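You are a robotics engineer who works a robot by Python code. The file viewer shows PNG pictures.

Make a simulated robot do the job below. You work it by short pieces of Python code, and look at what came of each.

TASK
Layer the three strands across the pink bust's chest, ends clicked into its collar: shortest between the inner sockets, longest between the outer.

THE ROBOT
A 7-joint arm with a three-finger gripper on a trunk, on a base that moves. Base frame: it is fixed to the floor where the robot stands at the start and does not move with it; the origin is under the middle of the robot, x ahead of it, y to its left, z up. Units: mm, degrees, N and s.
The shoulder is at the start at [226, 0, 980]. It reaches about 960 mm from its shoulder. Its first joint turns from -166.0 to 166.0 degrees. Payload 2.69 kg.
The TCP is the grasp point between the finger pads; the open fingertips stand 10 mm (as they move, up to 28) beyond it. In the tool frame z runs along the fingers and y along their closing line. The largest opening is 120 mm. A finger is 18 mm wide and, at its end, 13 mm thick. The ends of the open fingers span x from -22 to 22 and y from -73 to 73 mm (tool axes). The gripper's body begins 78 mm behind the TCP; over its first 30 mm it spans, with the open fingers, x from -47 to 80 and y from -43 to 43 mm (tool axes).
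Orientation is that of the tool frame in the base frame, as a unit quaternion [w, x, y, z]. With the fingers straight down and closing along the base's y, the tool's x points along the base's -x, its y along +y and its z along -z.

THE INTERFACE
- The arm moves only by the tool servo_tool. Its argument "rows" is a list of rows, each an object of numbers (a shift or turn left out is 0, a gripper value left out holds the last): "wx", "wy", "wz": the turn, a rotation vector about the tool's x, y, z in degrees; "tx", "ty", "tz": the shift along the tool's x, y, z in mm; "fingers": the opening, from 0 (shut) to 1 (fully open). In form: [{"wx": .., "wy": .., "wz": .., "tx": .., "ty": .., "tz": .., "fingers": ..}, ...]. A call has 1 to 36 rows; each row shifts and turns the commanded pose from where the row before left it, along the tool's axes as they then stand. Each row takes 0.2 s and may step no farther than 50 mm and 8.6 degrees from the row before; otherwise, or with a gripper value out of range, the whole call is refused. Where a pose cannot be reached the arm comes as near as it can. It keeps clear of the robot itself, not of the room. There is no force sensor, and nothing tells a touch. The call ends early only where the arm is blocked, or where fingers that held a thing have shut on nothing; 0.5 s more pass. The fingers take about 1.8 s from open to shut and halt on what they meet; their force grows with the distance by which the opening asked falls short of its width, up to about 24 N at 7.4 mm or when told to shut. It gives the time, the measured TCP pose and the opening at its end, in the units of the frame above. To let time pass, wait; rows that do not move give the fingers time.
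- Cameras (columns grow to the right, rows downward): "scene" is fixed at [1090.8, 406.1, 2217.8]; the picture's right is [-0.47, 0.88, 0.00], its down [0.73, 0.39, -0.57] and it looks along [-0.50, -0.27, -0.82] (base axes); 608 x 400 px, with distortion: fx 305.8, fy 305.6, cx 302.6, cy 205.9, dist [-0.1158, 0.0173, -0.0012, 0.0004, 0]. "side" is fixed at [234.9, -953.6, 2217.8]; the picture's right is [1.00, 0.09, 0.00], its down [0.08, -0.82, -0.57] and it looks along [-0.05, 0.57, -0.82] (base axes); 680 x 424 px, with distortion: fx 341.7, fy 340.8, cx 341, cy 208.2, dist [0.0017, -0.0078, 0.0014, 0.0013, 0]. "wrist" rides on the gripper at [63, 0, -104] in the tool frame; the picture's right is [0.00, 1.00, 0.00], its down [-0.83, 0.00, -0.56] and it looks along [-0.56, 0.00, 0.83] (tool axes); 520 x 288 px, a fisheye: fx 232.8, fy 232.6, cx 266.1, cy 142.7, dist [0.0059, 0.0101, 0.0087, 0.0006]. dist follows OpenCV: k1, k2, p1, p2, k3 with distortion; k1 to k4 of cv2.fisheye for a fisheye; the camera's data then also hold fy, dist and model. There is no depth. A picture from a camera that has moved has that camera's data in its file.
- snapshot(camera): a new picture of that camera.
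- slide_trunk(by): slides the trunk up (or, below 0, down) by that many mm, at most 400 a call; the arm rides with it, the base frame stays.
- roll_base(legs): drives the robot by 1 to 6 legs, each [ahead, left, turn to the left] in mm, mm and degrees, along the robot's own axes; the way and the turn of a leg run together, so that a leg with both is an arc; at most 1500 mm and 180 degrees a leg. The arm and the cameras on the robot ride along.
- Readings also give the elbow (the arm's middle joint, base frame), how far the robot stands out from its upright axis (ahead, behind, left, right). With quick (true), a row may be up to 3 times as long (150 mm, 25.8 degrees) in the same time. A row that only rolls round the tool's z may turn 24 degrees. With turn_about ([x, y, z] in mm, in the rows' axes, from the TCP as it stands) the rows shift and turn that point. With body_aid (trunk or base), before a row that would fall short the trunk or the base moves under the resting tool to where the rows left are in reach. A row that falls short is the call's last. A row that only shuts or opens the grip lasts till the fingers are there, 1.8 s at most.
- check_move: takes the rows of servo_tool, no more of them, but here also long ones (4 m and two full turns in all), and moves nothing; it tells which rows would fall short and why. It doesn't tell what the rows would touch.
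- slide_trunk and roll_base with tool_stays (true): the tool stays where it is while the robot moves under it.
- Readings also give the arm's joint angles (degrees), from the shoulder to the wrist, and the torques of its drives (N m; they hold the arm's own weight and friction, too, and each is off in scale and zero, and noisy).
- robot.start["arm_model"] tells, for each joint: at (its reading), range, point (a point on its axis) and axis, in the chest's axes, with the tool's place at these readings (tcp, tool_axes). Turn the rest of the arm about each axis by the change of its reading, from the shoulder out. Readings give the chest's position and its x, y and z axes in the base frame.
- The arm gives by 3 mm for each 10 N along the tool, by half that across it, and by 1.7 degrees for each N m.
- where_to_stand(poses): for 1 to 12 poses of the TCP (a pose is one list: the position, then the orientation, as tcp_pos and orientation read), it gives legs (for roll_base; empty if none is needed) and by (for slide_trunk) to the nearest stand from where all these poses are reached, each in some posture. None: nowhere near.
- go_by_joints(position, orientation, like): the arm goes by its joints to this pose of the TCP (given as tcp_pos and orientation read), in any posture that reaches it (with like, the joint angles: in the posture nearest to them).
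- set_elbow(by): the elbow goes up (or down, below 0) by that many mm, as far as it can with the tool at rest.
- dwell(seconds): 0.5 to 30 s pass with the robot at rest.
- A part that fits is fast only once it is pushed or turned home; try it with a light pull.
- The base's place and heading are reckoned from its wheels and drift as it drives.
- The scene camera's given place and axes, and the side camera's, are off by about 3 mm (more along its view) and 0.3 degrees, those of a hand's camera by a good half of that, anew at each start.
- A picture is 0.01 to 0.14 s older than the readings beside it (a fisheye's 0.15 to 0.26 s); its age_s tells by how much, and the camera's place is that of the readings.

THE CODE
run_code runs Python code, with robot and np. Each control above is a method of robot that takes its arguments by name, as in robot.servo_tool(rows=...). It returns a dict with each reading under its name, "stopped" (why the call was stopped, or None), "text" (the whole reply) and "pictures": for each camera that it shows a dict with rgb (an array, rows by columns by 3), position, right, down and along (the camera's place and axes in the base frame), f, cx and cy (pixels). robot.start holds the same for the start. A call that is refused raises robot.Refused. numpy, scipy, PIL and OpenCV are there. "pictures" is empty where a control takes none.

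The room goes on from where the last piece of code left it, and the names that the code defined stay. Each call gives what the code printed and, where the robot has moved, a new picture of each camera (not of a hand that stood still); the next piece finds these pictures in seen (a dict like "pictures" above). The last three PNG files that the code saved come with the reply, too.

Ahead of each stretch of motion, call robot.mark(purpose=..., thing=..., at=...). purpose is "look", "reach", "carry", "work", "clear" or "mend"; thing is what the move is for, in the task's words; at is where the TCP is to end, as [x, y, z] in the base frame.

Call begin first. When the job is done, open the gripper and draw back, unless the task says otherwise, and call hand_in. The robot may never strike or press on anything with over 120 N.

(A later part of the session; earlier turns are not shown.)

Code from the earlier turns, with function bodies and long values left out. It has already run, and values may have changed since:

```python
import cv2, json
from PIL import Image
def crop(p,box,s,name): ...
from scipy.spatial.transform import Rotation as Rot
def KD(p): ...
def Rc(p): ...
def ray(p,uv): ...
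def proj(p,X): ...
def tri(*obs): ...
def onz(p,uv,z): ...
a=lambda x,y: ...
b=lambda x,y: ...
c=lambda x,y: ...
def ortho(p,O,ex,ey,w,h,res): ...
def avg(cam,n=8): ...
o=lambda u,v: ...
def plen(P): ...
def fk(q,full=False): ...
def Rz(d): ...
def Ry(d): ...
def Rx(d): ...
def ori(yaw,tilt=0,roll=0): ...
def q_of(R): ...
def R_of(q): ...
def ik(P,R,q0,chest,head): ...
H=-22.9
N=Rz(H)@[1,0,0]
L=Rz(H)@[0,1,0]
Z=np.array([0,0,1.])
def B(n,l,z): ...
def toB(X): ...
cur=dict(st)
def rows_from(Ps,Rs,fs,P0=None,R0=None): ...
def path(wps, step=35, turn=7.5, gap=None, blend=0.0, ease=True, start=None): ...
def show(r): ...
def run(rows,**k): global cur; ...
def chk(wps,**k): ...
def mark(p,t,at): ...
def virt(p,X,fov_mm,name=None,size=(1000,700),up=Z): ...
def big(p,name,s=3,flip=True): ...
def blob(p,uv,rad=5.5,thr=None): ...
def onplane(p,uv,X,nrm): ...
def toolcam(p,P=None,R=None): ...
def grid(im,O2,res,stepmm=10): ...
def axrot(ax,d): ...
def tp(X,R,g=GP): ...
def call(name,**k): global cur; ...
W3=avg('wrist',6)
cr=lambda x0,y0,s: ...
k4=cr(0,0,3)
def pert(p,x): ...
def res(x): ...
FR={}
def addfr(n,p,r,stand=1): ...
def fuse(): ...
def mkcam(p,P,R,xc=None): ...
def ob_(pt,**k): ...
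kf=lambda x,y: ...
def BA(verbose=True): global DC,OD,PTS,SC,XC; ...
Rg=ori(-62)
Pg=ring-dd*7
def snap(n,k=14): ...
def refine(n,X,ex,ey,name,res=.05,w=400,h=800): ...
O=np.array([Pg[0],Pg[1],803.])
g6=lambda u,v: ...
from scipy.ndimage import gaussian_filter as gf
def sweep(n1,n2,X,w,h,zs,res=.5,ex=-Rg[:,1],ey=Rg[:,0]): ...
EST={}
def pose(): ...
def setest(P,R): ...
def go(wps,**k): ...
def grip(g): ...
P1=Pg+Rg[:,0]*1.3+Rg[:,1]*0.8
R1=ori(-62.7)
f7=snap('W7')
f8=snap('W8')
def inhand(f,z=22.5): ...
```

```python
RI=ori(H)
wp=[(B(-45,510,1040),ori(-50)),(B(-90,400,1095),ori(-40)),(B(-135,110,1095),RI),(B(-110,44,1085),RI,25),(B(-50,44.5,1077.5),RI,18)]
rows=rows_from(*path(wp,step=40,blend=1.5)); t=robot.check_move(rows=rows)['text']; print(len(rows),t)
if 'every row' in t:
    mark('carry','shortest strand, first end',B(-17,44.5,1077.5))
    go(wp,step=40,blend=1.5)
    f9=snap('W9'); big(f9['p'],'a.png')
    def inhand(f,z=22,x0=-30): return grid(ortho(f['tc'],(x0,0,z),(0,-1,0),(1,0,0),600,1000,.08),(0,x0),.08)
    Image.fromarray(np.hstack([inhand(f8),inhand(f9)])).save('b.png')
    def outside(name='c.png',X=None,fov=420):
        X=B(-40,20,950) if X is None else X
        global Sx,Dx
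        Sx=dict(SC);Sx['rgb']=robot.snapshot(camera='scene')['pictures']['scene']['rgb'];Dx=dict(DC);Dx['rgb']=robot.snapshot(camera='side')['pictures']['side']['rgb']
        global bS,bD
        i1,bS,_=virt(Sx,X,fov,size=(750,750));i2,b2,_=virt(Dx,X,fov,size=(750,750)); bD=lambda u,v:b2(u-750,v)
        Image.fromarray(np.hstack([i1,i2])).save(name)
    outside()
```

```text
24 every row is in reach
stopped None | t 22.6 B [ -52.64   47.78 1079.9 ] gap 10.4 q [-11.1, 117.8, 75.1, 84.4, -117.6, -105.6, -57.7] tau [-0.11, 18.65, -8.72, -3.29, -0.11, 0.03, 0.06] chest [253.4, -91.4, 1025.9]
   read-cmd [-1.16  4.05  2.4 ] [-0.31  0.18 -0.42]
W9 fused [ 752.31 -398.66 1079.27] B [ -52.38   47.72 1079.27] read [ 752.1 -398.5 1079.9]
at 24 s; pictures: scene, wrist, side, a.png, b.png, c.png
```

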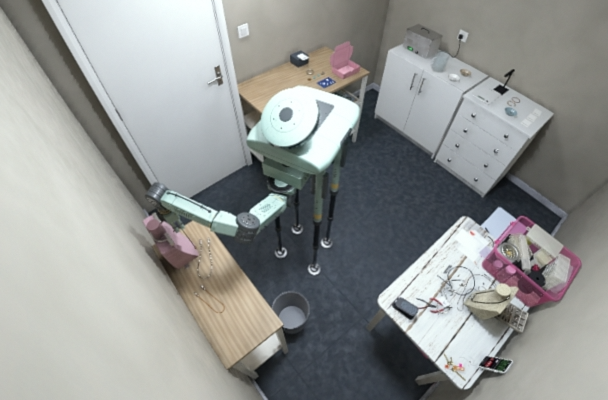

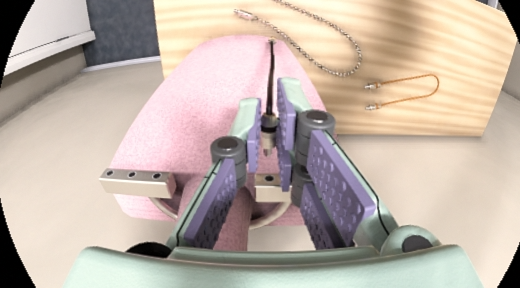

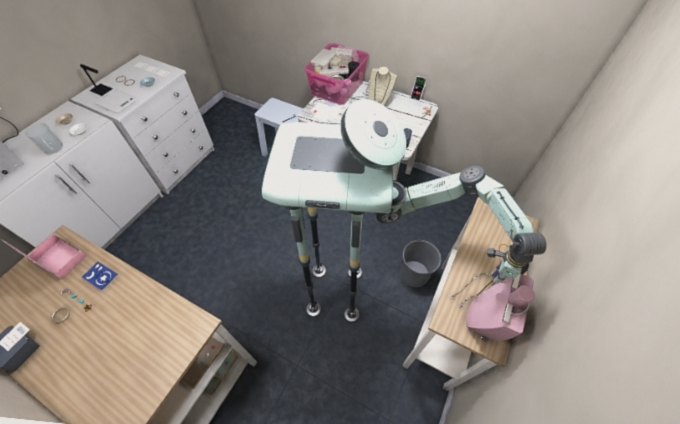

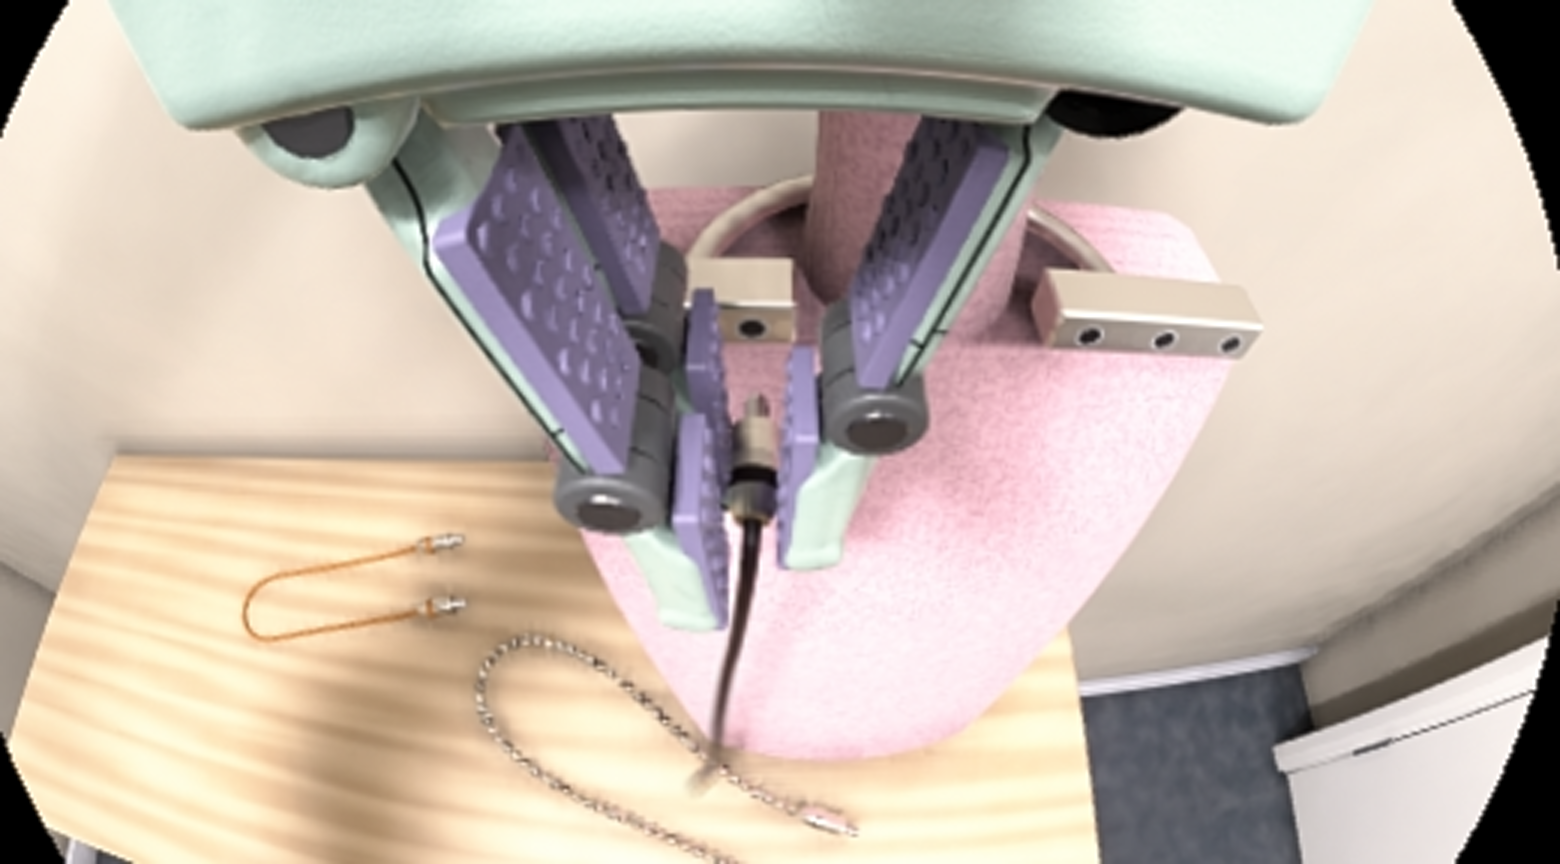

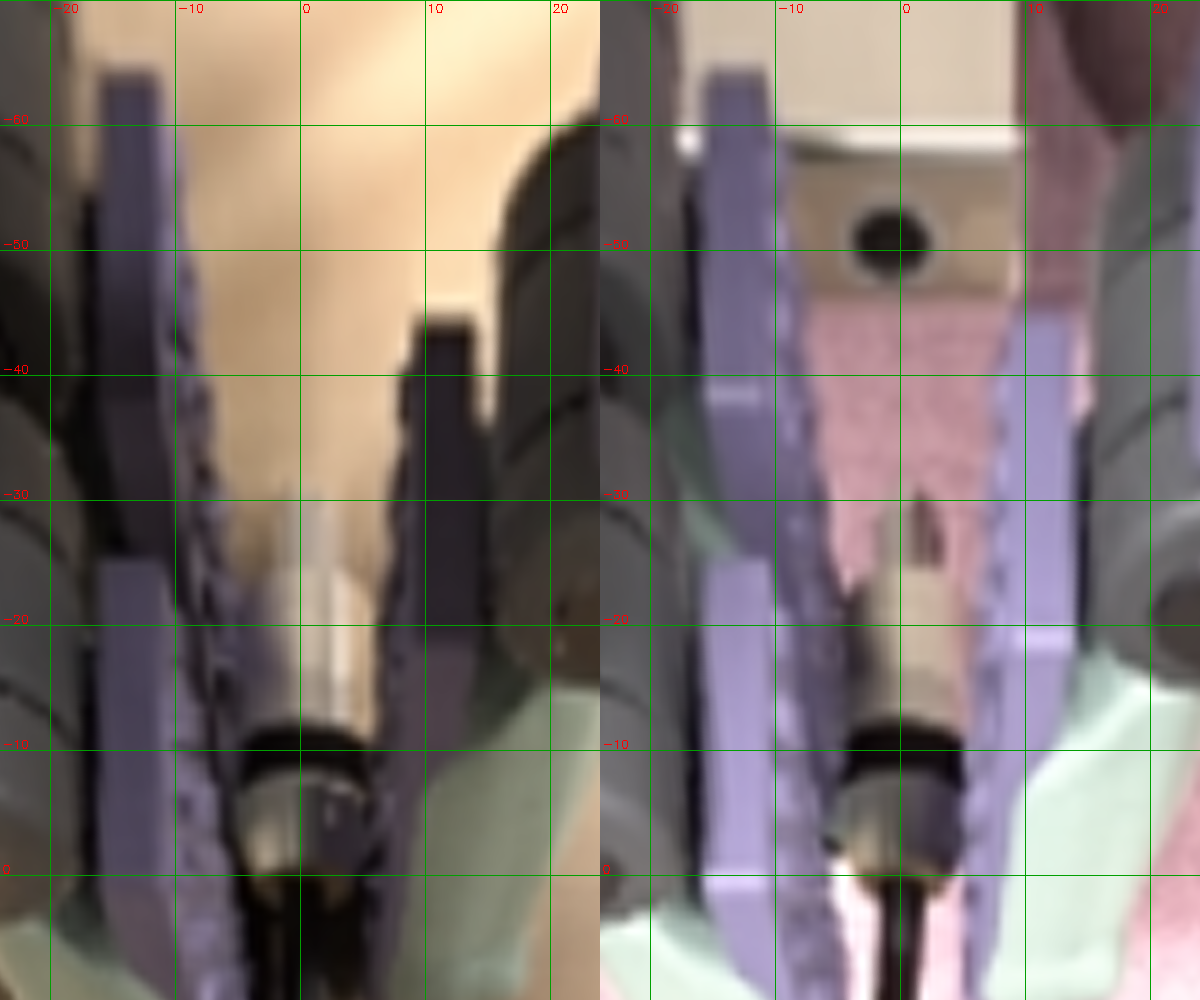

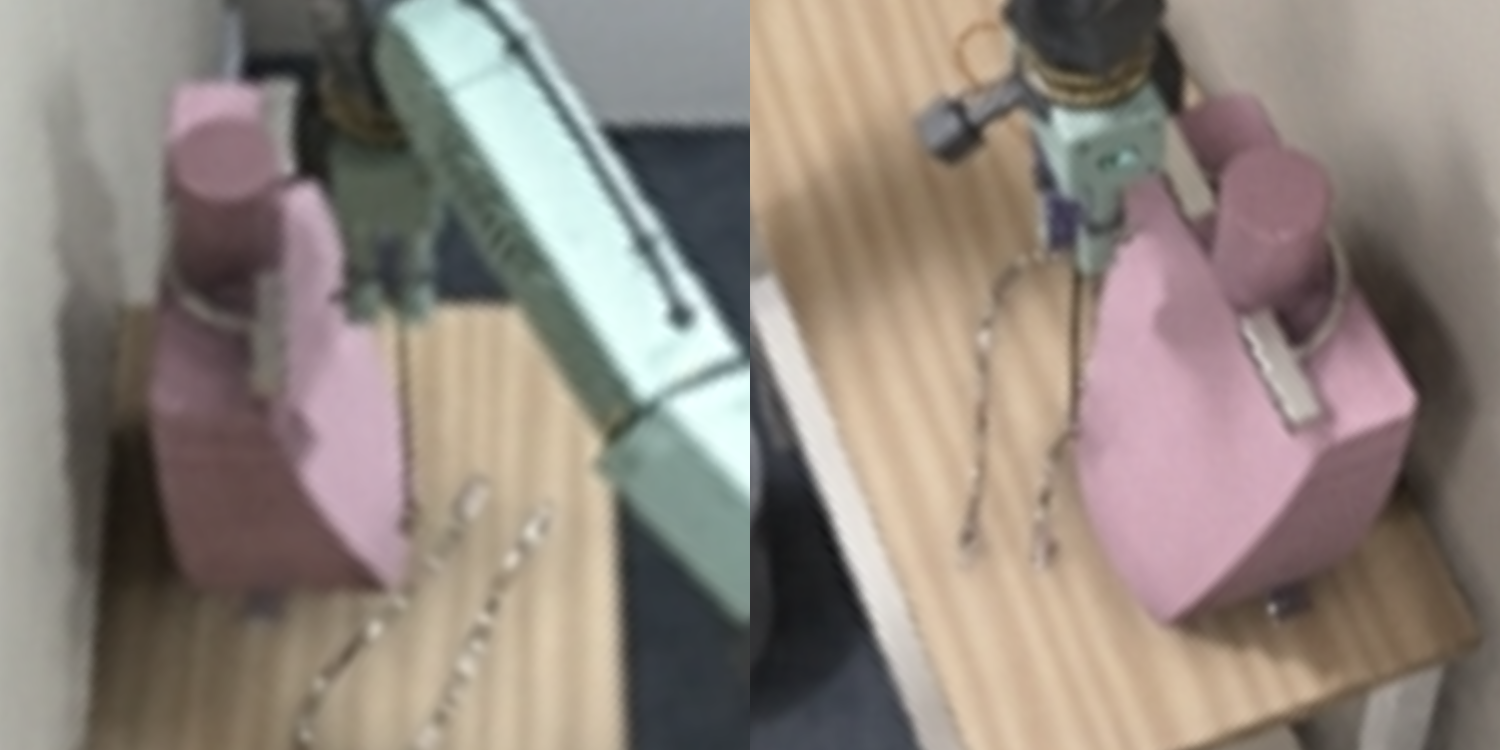

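```python
def hole(f,X,nrm=None,rad=4.2,show=False):
    # centre of a socket's dark disc, found in the rectified face of the bar
    X=np.array(X,float);r_=.1
    for it in range(4):
        g=ortho(f['cam'],X,-L,-Z,120,120,r_).astype(float).mean(2); yy,xx=np.mgrid[:120,:120]; m=np.hypot(xx-60,yy-60)<rad/r_
        lo=np.percentile(g[m],10);hi=np.percentile(g[m],80);w=np.clip(((lo+hi)/2-g)/(.3*(hi-lo))+.5,0,1)*m
        X=X-L*((w*xx).sum()/w.sum()-60)*r_-Z*((w*yy).sum()/w.sum()-60)*r_
    print('hole dia',round(2*np.sqrt(w.sum()/np.pi)*r_,2),toB(X)); return proj(f['cam'],X)
for nme,uv in dict(L1=(751,328),R1=(1089,335),R2=(1164,339),R3=(1231,344)).items():
    ob_(nme,W9=hole(f9,onplane(f9['cam'],kf(*uv),PTS['L1'],N)))
ob_('R2',W3=blob(W3,k4(334,400),3)[0])
ob_('s2',W7=proj(f7['tc'],[-10.1,-.9,22.5])); ob_('m1',W9=kf(433,606)); ob_('c3',W9=kf(116,455))
BA()
f=FR['W9']; print('L1 in tool',f['Rb'].T@(PTS['L1']-f['Pb']),'pose',toB(f['Pb']))
f=FR['W7']; print('ring top in tool',f['Rb'].T@(PTS['s2']-f['Pb']),f['Pb'])
u=PTS['L3']-PTS['R3']; print('yaw',np.degrees(np.arctan2(u[1],u[0]))-90,np.linalg.norm(u))
```

```text
hole dia 5.85 [   5.2    48.08 1049.52]
hole dia 5.56 [   5.2   -44.43 1049.85]
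hole dia 5.51 [   5.2   -69.49 1049.92]
hole dia 5.51 [   5.2   -94.69 1049.95]
chi2 134.14235892434957 100 mount [-0.06 -2.58  2.54 -0.15 -0.13 -0.51  9.44 27.45 45.5   2.11  0.19 -0.03 -0.28] sd [0.23 0.2  0.55 0.07 0.11 0.06] odo [ 0.12  7.46 -0.64]
L3 [   0.21   95.33 1056.43] sd [0.77 0.54 0.64] {'W2': [0.1, -0.1], 'W3': [-0.2, -0.1]}
L2 [   0.14   71.23 1056.43] sd [0.74 0.52 0.64] {'W2': [0.1, -0.0], 'W3': [-0.1, 0.0]}
L1 [   0.05   47.13 1056.42] sd [0.71 0.55 0.65] {'W2': [0.1, -0.1], 'W3': [-0.0, 0.1], 'W9': [-0.1, 0.3]}
R3 [  -0.36  -89.24 1056.4 ] sd [0.7  1.03 0.68] {'W2': [0.1, 0.1], 'W3': [0.1, -0.0], 'W9': [-0.1, -0.1]}
R1 [  -0.21  -41.04 1056.41] sd [0.67 0.84 0.67] {'W2': [-0.2, -0.0], 'W3': [0.1, 0.1], 'W9': [0.1, -0.0]}
s1 [-16.95 486.01 804.99] sd [0.53 0.77 1.43] {'W3': [-0.1, -0.4], 'W4': [-0.5, 1.3], 'W5': [-0.2, -0.3], 'W6': [0.5, -0.4]}
s2 [ 10.17 520.26 807.68] sd [0.63 0.79 1.76] {'W3': [-0.5, 0.6], 'W5': [0.2, 0.2], 'W6': [0.0, 0.1], 'W7': [-0.2, -0.3]}
c3 [120.54 617.38 795.81] sd [1.7  0.66 1.77] {'W3': [0.5, -0.7], 'W4': [0.3, 1.1], 'W5': [0.7, -0.1], 'S': [0.3, 0.5], 'D': [-0.5, -0.0], 'W6': [-0.6, -0.0], 'W9': [-0.4, -0.1]}
c1 [-185.87 -143.29  801.52] sd [1.98 3.   2.12] {'W4': [0.4, -1.2], 'W5': [-0.8, 0.5], 'S': [-0.3, -0.4], 'D': [0.8, 0.1]}
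m1 [ 11.74 242.77 804.34] sd [0.75 1.01 1.08] {'W3': [-0.5, 0.5], 'W4': [-0.1, -0.5], 'W5': [0.3, -0.0], 'W6': [-0.0, 0.2], 'W9': [0.3, -0.3]}
R2 [  -0.28  -65.13 1056.41] sd [0.68 0.94 0.68] {'W9': [-0.0, -0.1], 'W3': [0.1, -0.0]}
L1 in tool [-52.14   0.7   23.16] pose [ -52.05   47.09 1079.67]
ring top in tool [-8.87 -1.04 20.63] [990.7   20.63 828.32]
yaw -23.076679404254705 184.5651635619918
at 24 s; pictures: none, as the robot has not moved
```

```python
def snap(n,k=5):
    ps=[robot.snapshot(camera='wrist') for i in range(k)]
    p=dict(ps[-1]['pictures']['wrist']); p['rgb']=np.mean([q['pictures']['wrist']['rgb'] for q in ps],0)
    addfr(n,p,cur); fuse(); f=FR[n]; f['cam']=mkcam(p,f['Pf'],f['Rf']); f['tc']=mkcam(p,np.zeros(3),np.eye(3)); f['tau']=cur['joint torques']; f['q']=cur['joint angles']
    print(n,'fused B',toB(f['Pf']),'rot vs RI',Rot.from_matrix(f['Rf']@RI.T).as_rotvec(degrees=True)); return f
def rel(t,w=(0,0,0),n=1,gap=None):
    rows=[dict(tx=t[0]/n,ty=t[1]/n,tz=t[2]/n,wx=w[0]/n,wy=w[1]/n,wz=w[2]/n) for i in range(n)]
    rows=[{k:float(v) for k,v in r.items()} for r in rows]
    if gap is not None:
        for r in rows: r['fingers']=gap/120
    return run(rows)
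mark('work','shortest strand, first end into left inner socket',B(-21.5,48,1078.3))
rel((-19,1.4,1.3),n=3)
f10=snap('W10')
Image.fromarray(np.hstack([inhand(f9),inhand(f10)])).save('b.png')
```

```text
stopped None | t 25.3 B [ -33.12   47.56 1078.5 ] gap 10.4 q [-9.0, 117.2, 76.4, 80.3, -115.9, -106.3, -55.2] tau [-0.18, 19.57, -8.62, -3.07, -0.02, 0.08, 0.05] chest [253.3, -91.3, 1025.9]
W10 fused B [ -32.87   47.78 1078.71] rot vs RI [-0.28  0.19 -0.41]
at 26 s; pictures: scene, wrist, side, b.png
```

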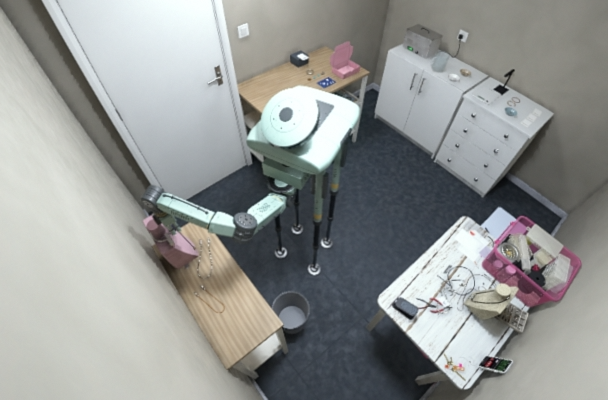

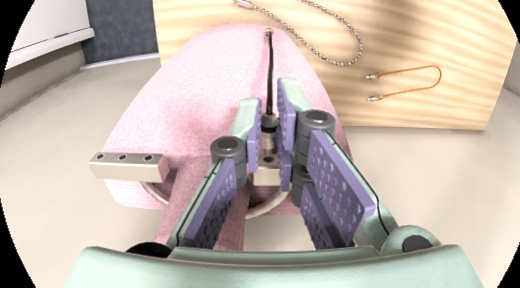

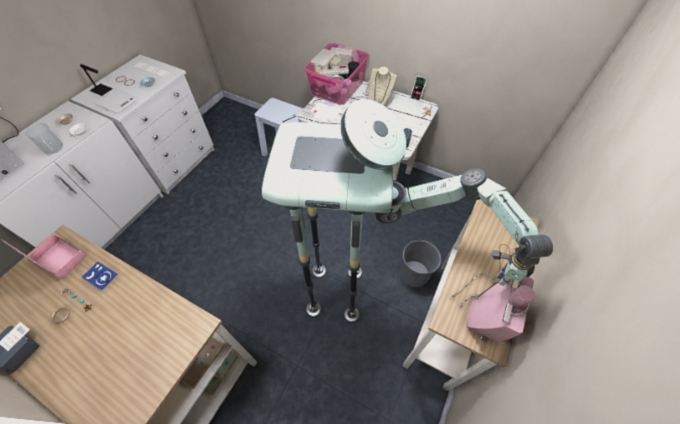

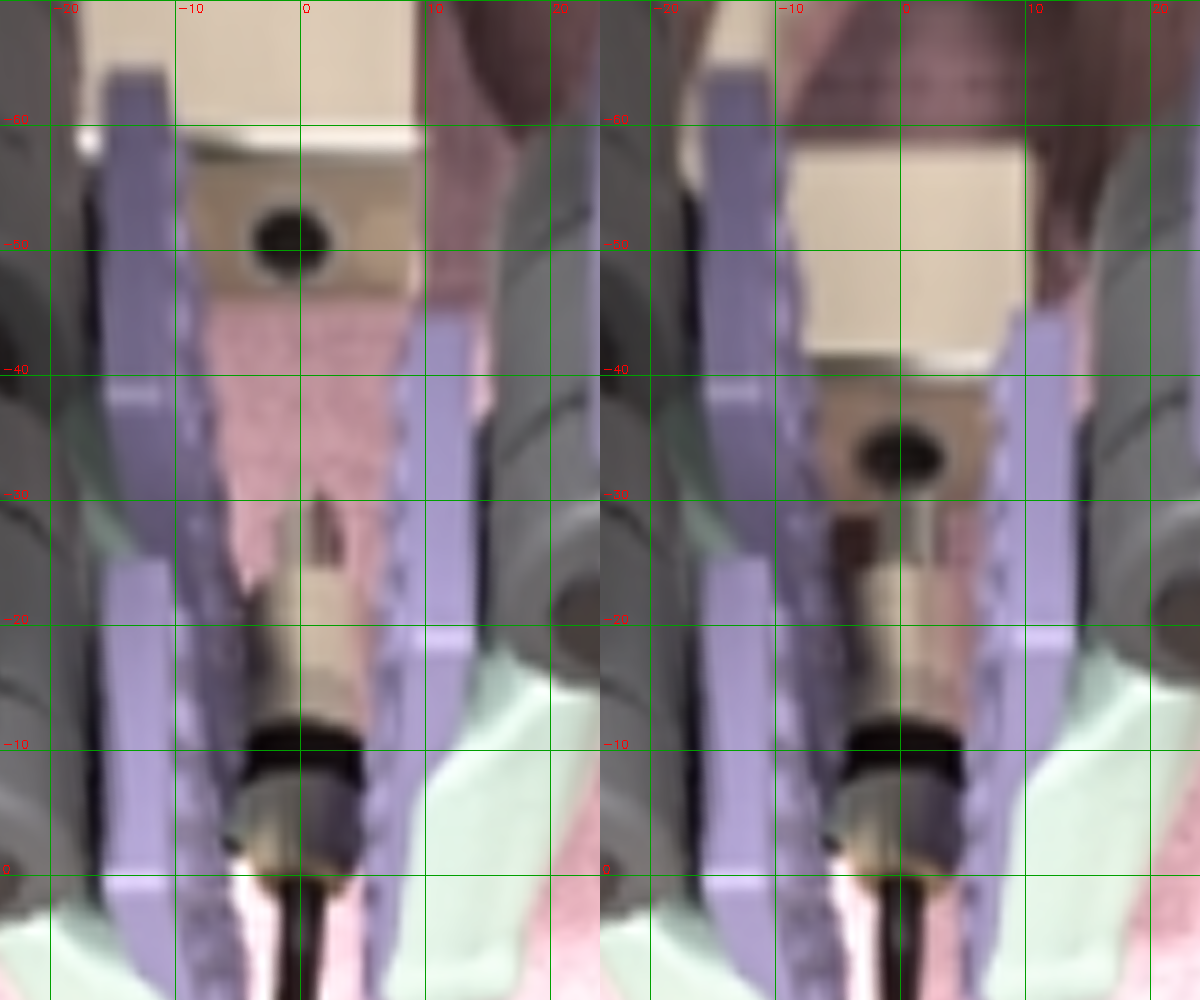

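```python
run([dict(tx=-2.0,ty=0.7,tz=0.2),dict(tx=-2.5),dict(tx=-2.5)])
f11=snap('W11')
def inhand(f,z=22,x0=-20): return grid(ortho(f['tc'],(x0,0,z),(0,-1,0),(1,0,0),500,900,.07),(0,x0),.07)
Image.fromarray(np.hstack([inhand(f10),inhand(f11)])).save('b.png')
def force(f0,f1):
    q=np.array(f1['q']);P,T=fk(q);p0=P+T@[-15,0,22];J=[]
    for i in range(7):
        d=np.zeros(7);d[i]=.01;P,T=fk(q+d);J.append((P+T@[-15,0,22]-p0)/np.radians(.01)/1000)
    w=1/np.array([.35,.35,.2,.2,.08,.08,.03])
    F=-np.linalg.lstsq(np.array(J)*w[:,None],(np.array(f1['tau'])-f0['tau'])*w,rcond=None)[0]
    return np.array([F@N,F@L,F@Z])
print('force on hand (n,l,z)',force(f10,f11))
```

```text
stopped None | t 29.3 B [ -28.41   48.25 1079.3 ] gap 10.4 q [-8.3, 117.0, 76.7, 78.8, -115.5, -106.7, -54.4] tau [0.03, 19.06, -7.91, -4.04, 0.69, 0.45, 0.13] chest [253.2, -91.3, 1025.9]
W11 fused B [ -28.45   48.25 1079.4 ] rot vs RI [-0.2   0.46 -0.44]
force on hand (n,l,z) [-3.34 -0.2   0.97]
at 29 s; pictures: scene, wrist, side, b.png
```

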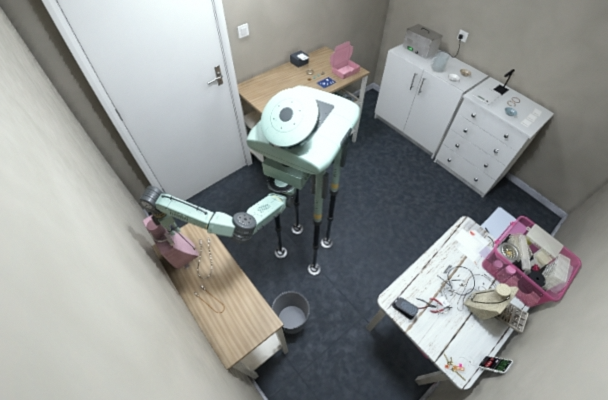

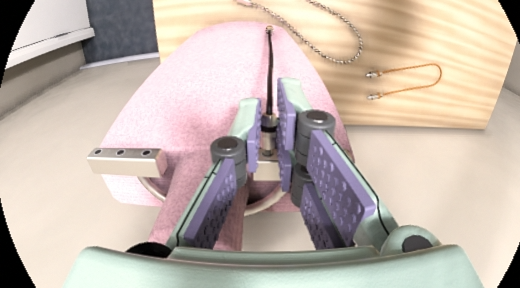

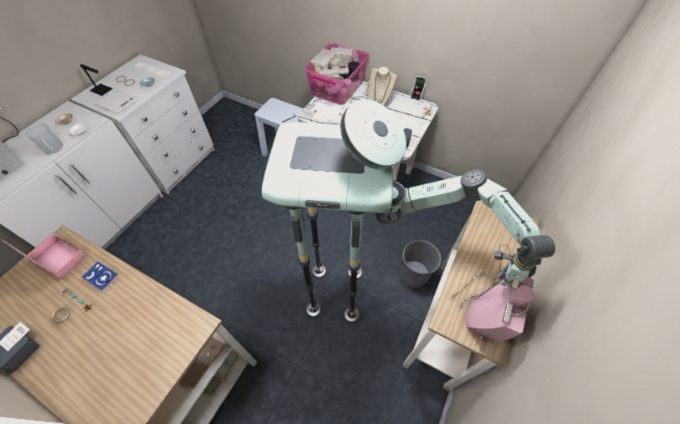

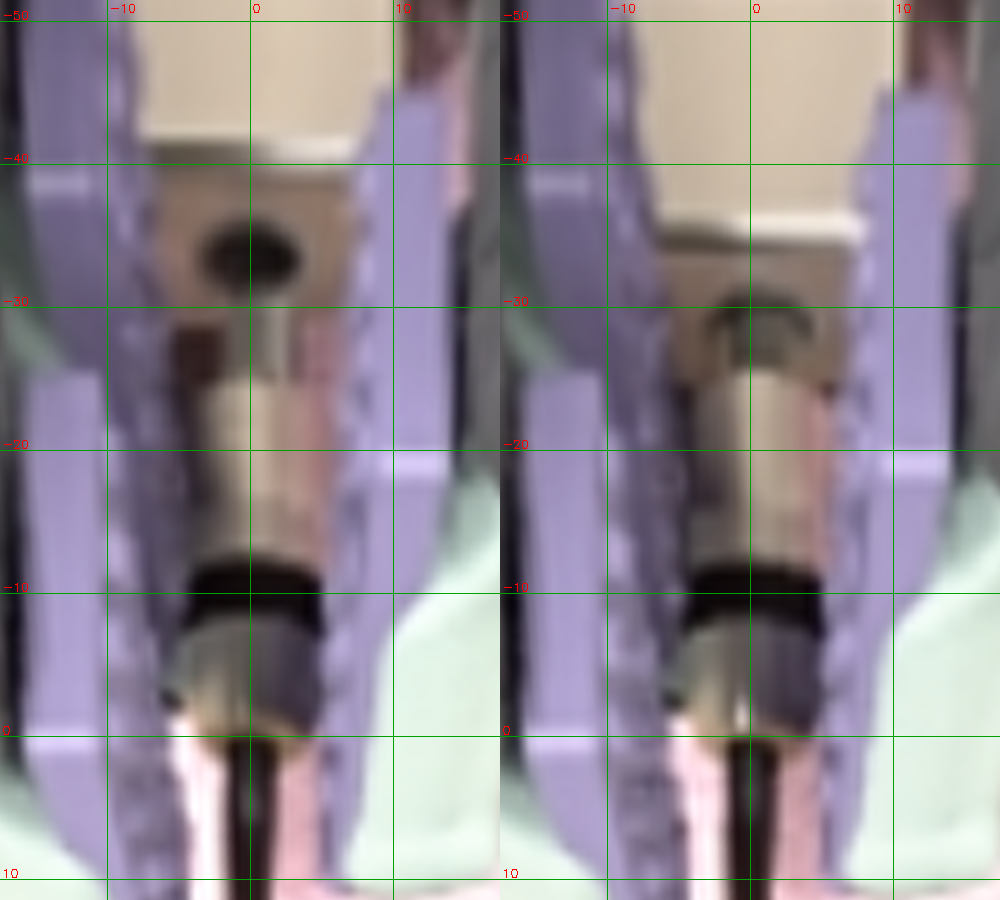

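```python
for n_,f in(('W10',f10),('W11',f11)):
    for s in('R1','R2','R3')+(('L1',) if n_=='W10' else ()): ob_(s,**{n_:hole(f,PTS[s])})
BA(False)
for s in('L1','R1','R3'): print(s,toB(PTS[s]))
for n_ in('W9','W10','W11'):
    f=FR[n_]; print(n_,'L1 in tool',f['Rb'].T@(PTS['L1']-f['Pb']),'pose',toB(f['Pb']))
def strip(f,z=22,x0=-15): 
    im=ortho(f['tc'],(x0,0,z),(0,-1,0),(1,0,0),340,1000,.05).astype(float); lo,hi=np.percentile(im,[1,90]); return grid((np.clip((im-lo)/(hi-lo),0,1)**.8*255).astype(np.uint8),(10,x0),.05,5)
Image.fromarray(np.hstack([strip(f) for f in(f8,f9,f10,f11)])).save('a.png')
xs=np.arange(-36,4,.5)
for f in(f8,f10,f11):
    g=ortho(f['tc'],(-16,-.5,22),(0,-1,0),(1,0,0),4,80,.5).astype(float).mean((1,2)); print(np.round(g).astype(int))
```

```text
hole dia 5.3 [  -0.21  -40.43 1057.85]
hole dia 5.21 [  -0.28  -64.11 1058.15]
hole dia 5.35 [  -0.36  -87.67 1058.27]
hole dia 5.8 [   0.05   47.39 1057.19]
hole dia 5.18 [  -0.21  -40.63 1057.84]
hole dia 5.47 [  -0.28  -64.34 1058.03]
hole dia 5.35 [  -0.36  -88.   1058.28]
L1 [   0.49   47.19 1056.37]
R1 [   0.56  -41.35 1056.34]
R3 [   0.59  -89.62 1056.32]
W9 L1 in tool [-52.34   0.74  23.47] pose [ -51.82   47.07 1079.92]
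W10 L1 in tool [-33.49  -0.05  22.09] pose [ -32.96   47.64 1078.51]
W11 L1 in tool [-29.24  -0.79  22.69] pose [ -28.6    48.35 1079.23]
[165 164 164 164 165 167 168 169 171 171 169 165 160 158 158 157 157 157 157 156 156 156 158 166 174 174 173 172 171 174 177 177 175 173 171 169 168 167 162
 151 143 140 139 140 142 144 128  94  60  28  12  13  11  10  20  46  79  89  72  67  68  69  70  72  73  75  76  78  77  71  59  42  25  12   6   6   7   7
   8   8]
[ 74  53  34  25  21  23  23  27  36  54  70  88  98  97  95  96  96  97  97  99 102 110 129 154 171 173 172 169 168 171 173 172 171 169 168 166 164 165 156
 145 139 136 138 139 144 138 108  67  36  20  14  15  14  12  24  49  76  88  84  82  81  80  79  77  76  75  74  76  84  93  97  87  61  34  29  32  37  40
  45  51]
[225 206 161 114  98 120 129 127 117  98  82  64  57  64  73  75  75  73  68  71  84 125 164 169 170 167 165 163 162 162 162 161 159 156 154 152 150 148 143
 138 134 132 131 132 135 132 120  89  52  25  13  15  16  13  23  43  67  84  89  88  86  86  84  84  83  84  86  94 109 123 130 121  86  44  34  35  40  43
  47  52]
at 29 s; pictures: a.png
```

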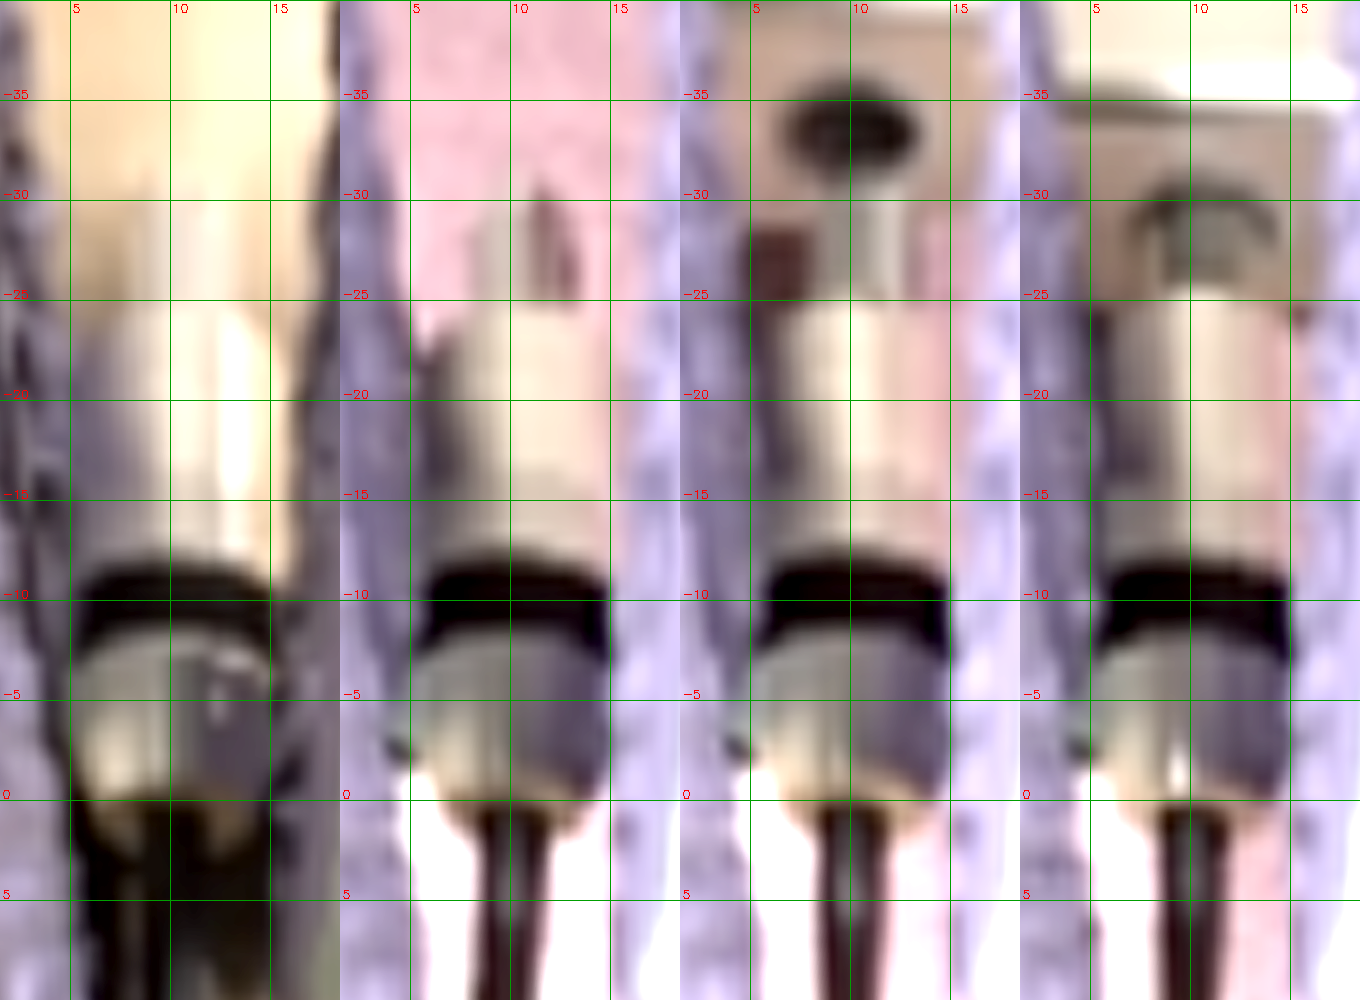

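```python
run([dict(tx=-1.5,tz=-1.8),dict(tx=-3,tz=-.4),dict(tx=-3)])
f12=snap('W12',3)
print('force',force(f10,f12))
Image.fromarray(np.hstack([strip(f) for f in(f10,f11,f12)])).save('a.png')
```

```text
stopped None | t 30.4 B [ -23.06   47.9  1080.3 ] gap 10.4 q [-7.2, 116.9, 77.3, 76.8, -115.2, -107.3, -53.3] tau [-0.26, 20.53, -8.59, -5.11, 1.68, 1.32, 0.13] chest [253.1, -91.2, 1025.9]
W12 fused B [ -22.73   48.22 1080.39] rot vs RI [-0.05  0.78 -0.5 ]
force [-8.21  0.21 -1.95]
at 30 s; pictures: scene, wrist, side, a.png
```

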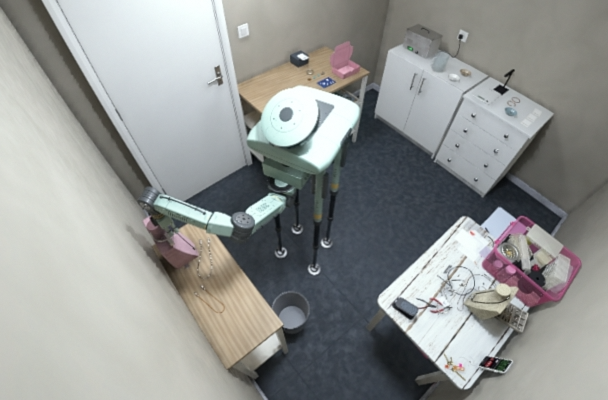

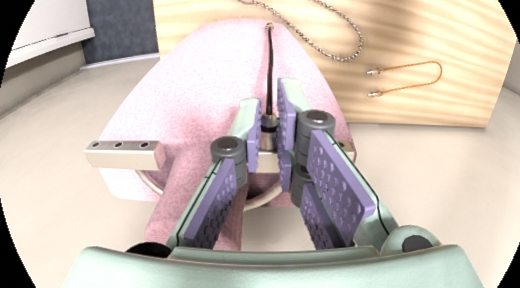

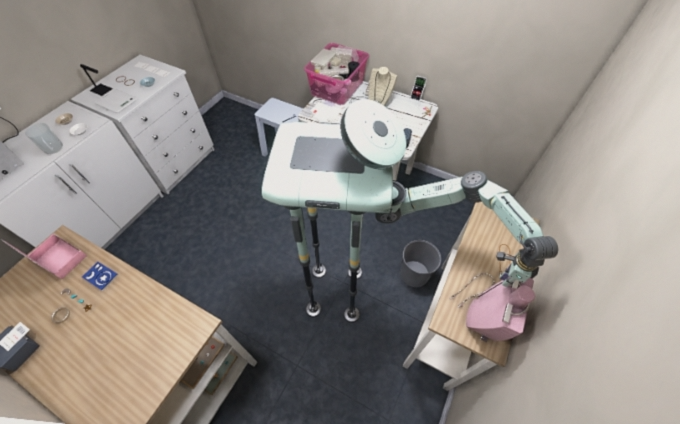

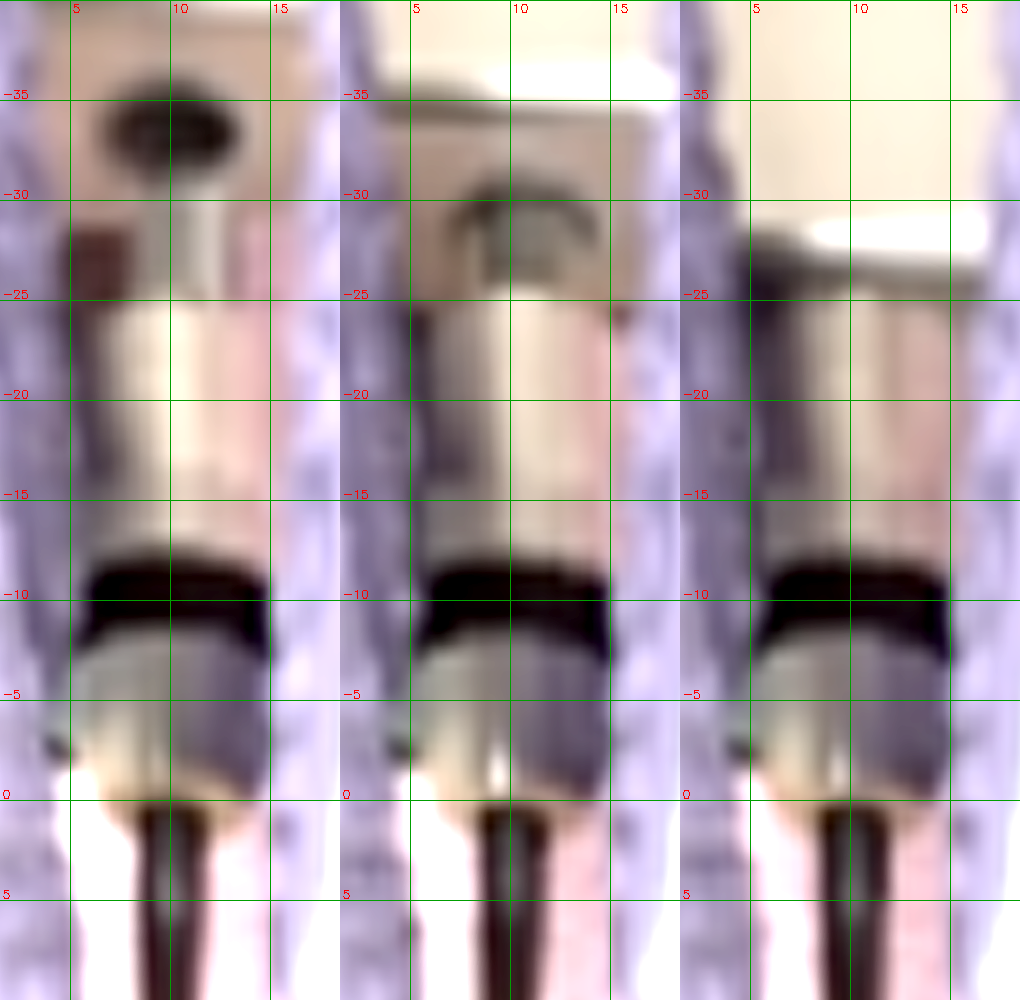

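```python
run([dict(tx=-1.5),dict(tx=-1.5)])
f13=snap('W13',3)
print('force',force(f10,f13))
Image.fromarray(np.hstack([strip(f) for f in(f11,f12,f13)])).save('a.png')
```

```text
stopped None | t 31.4 B [ -22.93   47.85 1080.5 ] gap 10.4 q [-6.9, 116.8, 77.4, 76.2, -115.2, -107.7, -53.2] tau [-0.89, 20.59, -8.43, -7.19, 3.37, 2.7, 0.3] chest [253.6, -91.3, 1025.7]
W13 fused B [ -22.71   48.07 1080.19] rot vs RI [ 0.25  1.11 -0.32]
force [-16.93   0.7   -2.96]
at 32 s; pictures: scene, wrist, side, a.png
```

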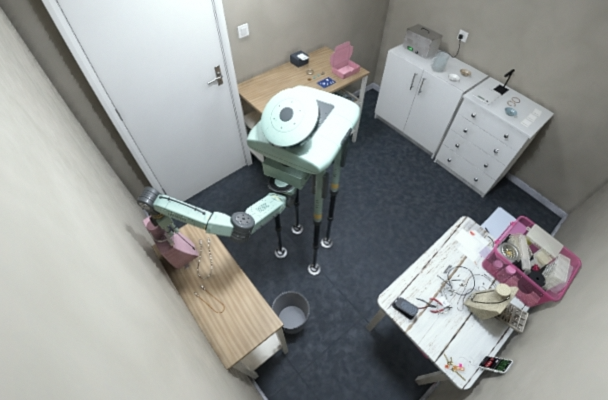

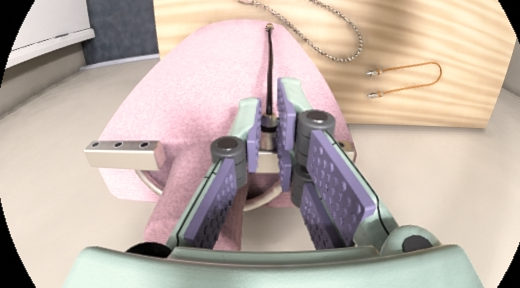

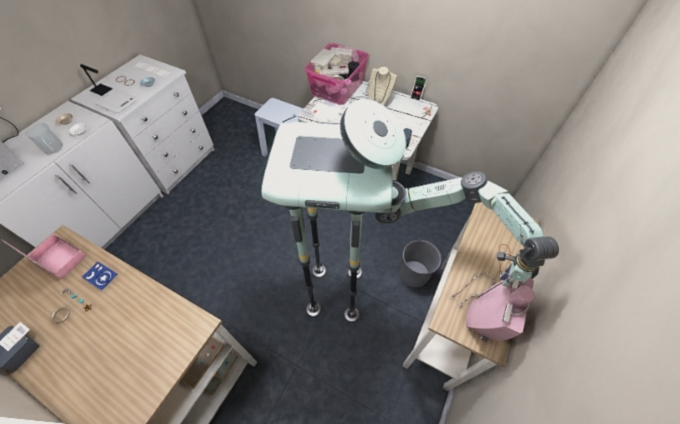

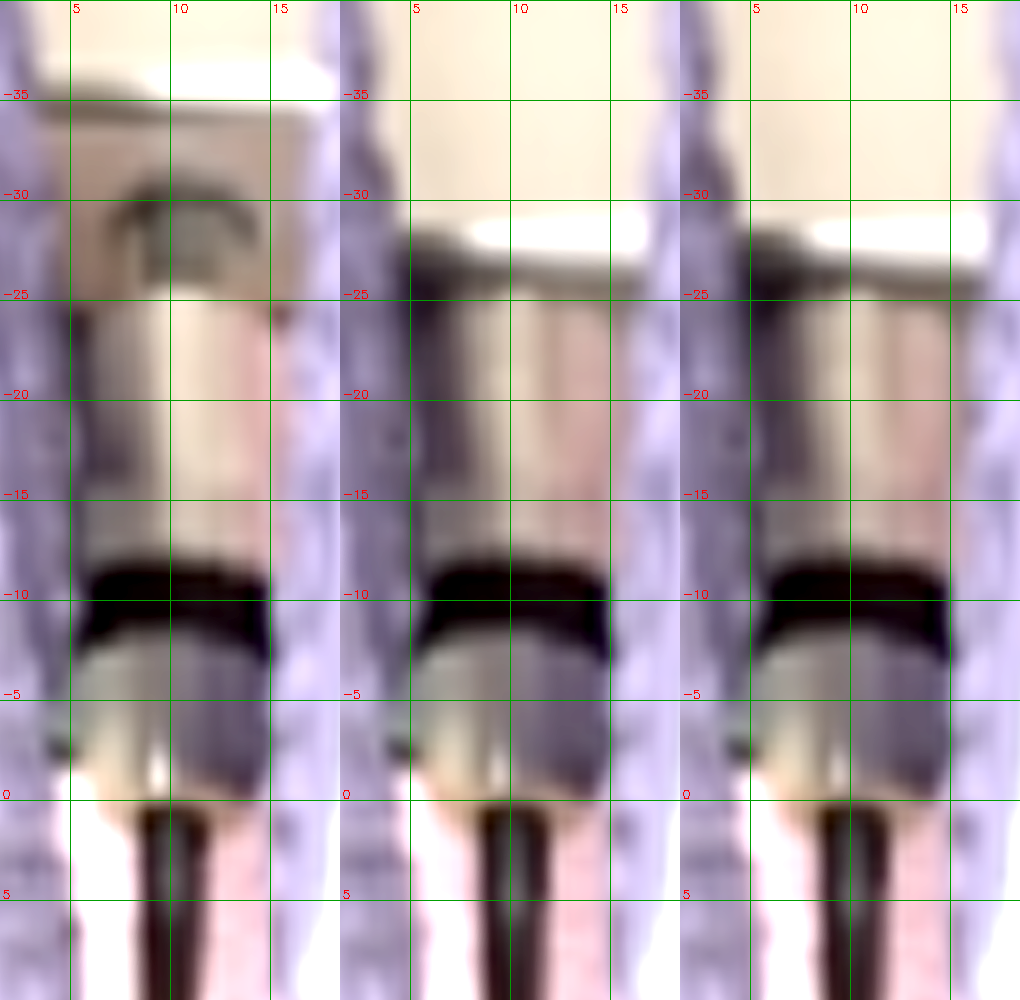

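```python
run([dict(tx=4,tz=.5),dict(tx=3),dict(tx=2)])
f14=snap('W14',3)
print('force',force(f10,f14))
Image.fromarray(np.hstack([strip(f) for f in(f12,f13,f14)])).save('a.png')
```

```text
stopped None | t 32.6 B [ -23.28   47.92 1080.1 ] gap 10.4 q [-7.9, 117.8, 77.7, 77.6, -115.8, -106.2, -53.4] tau [-0.6, 20.15, -8.82, -2.75, -0.62, -1.19, 0.01] chest [254.2, -91.1, 1024.5]
W14 fused B [ -22.74   48.56 1080.37] rot vs RI [-0.39  0.09 -0.35]
force [ 4.87 -2.52 -1.4 ]
at 33 s; pictures: scene, wrist, side, a.png
```

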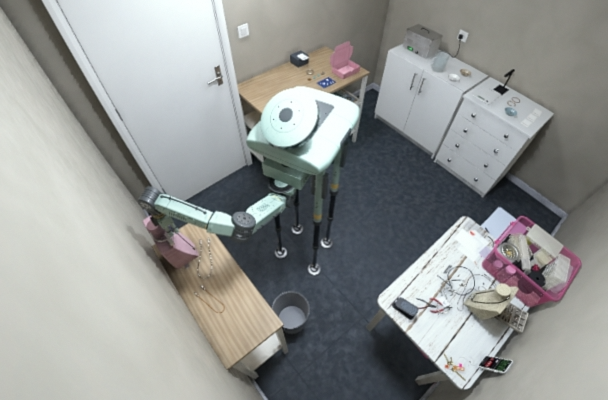

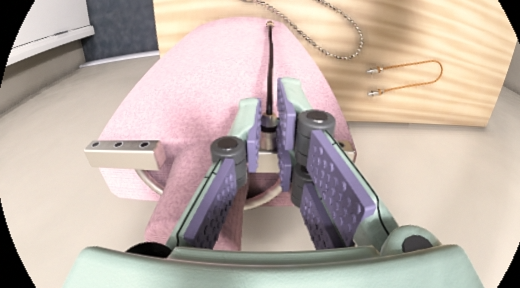

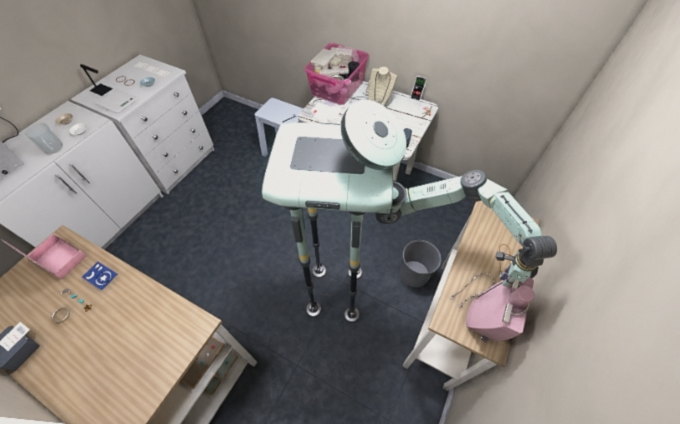

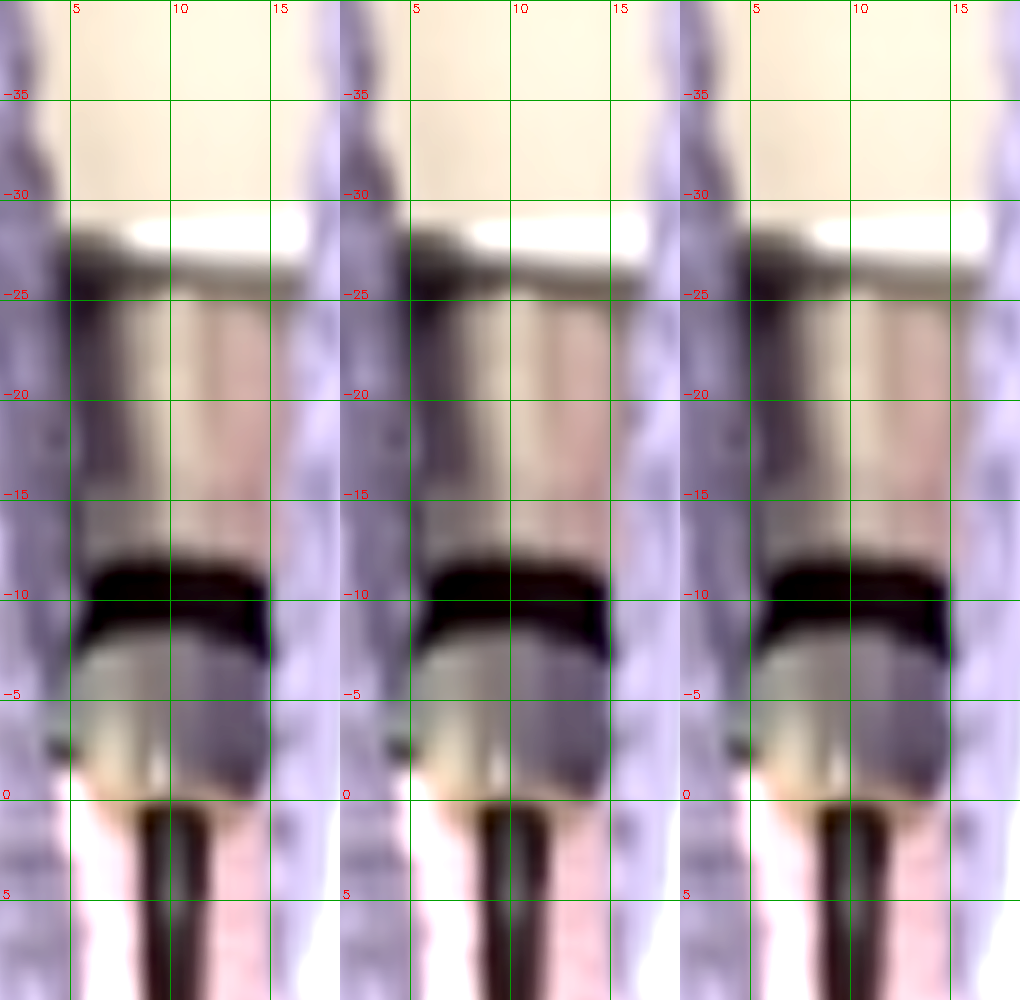

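```python
outside('c.png')
_,bw,fw=virt(f14['cam'],B(-60,47,860),200,'a.png',up=N)
for n_ in('W10','W14'):
    f=FR[n_]
    for z in(840,860,880): print(n_,z,toB(onz(f['cam'],(269,33) if n_=='W10' else (270,24),z)))
Image.fromarray(grid(ortho(FR['W9']['cam'],B(-50,60,800),-L,-N,1200,800,.4),(-60,50),.4,20)).save('b.png')
```

```text
W10 840 [-54.75  49.47 840.  ]
W10 860 [-57.18  49.27 860.  ]
W10 880 [-59.61  49.07 880.  ]
W14 840 [-56.97  51.24 840.  ]
W14 860 [-58.68  50.99 860.  ]
W14 880 [-60.39  50.75 880.  ]
at 33 s; pictures: c.png, a.png, b.png
```

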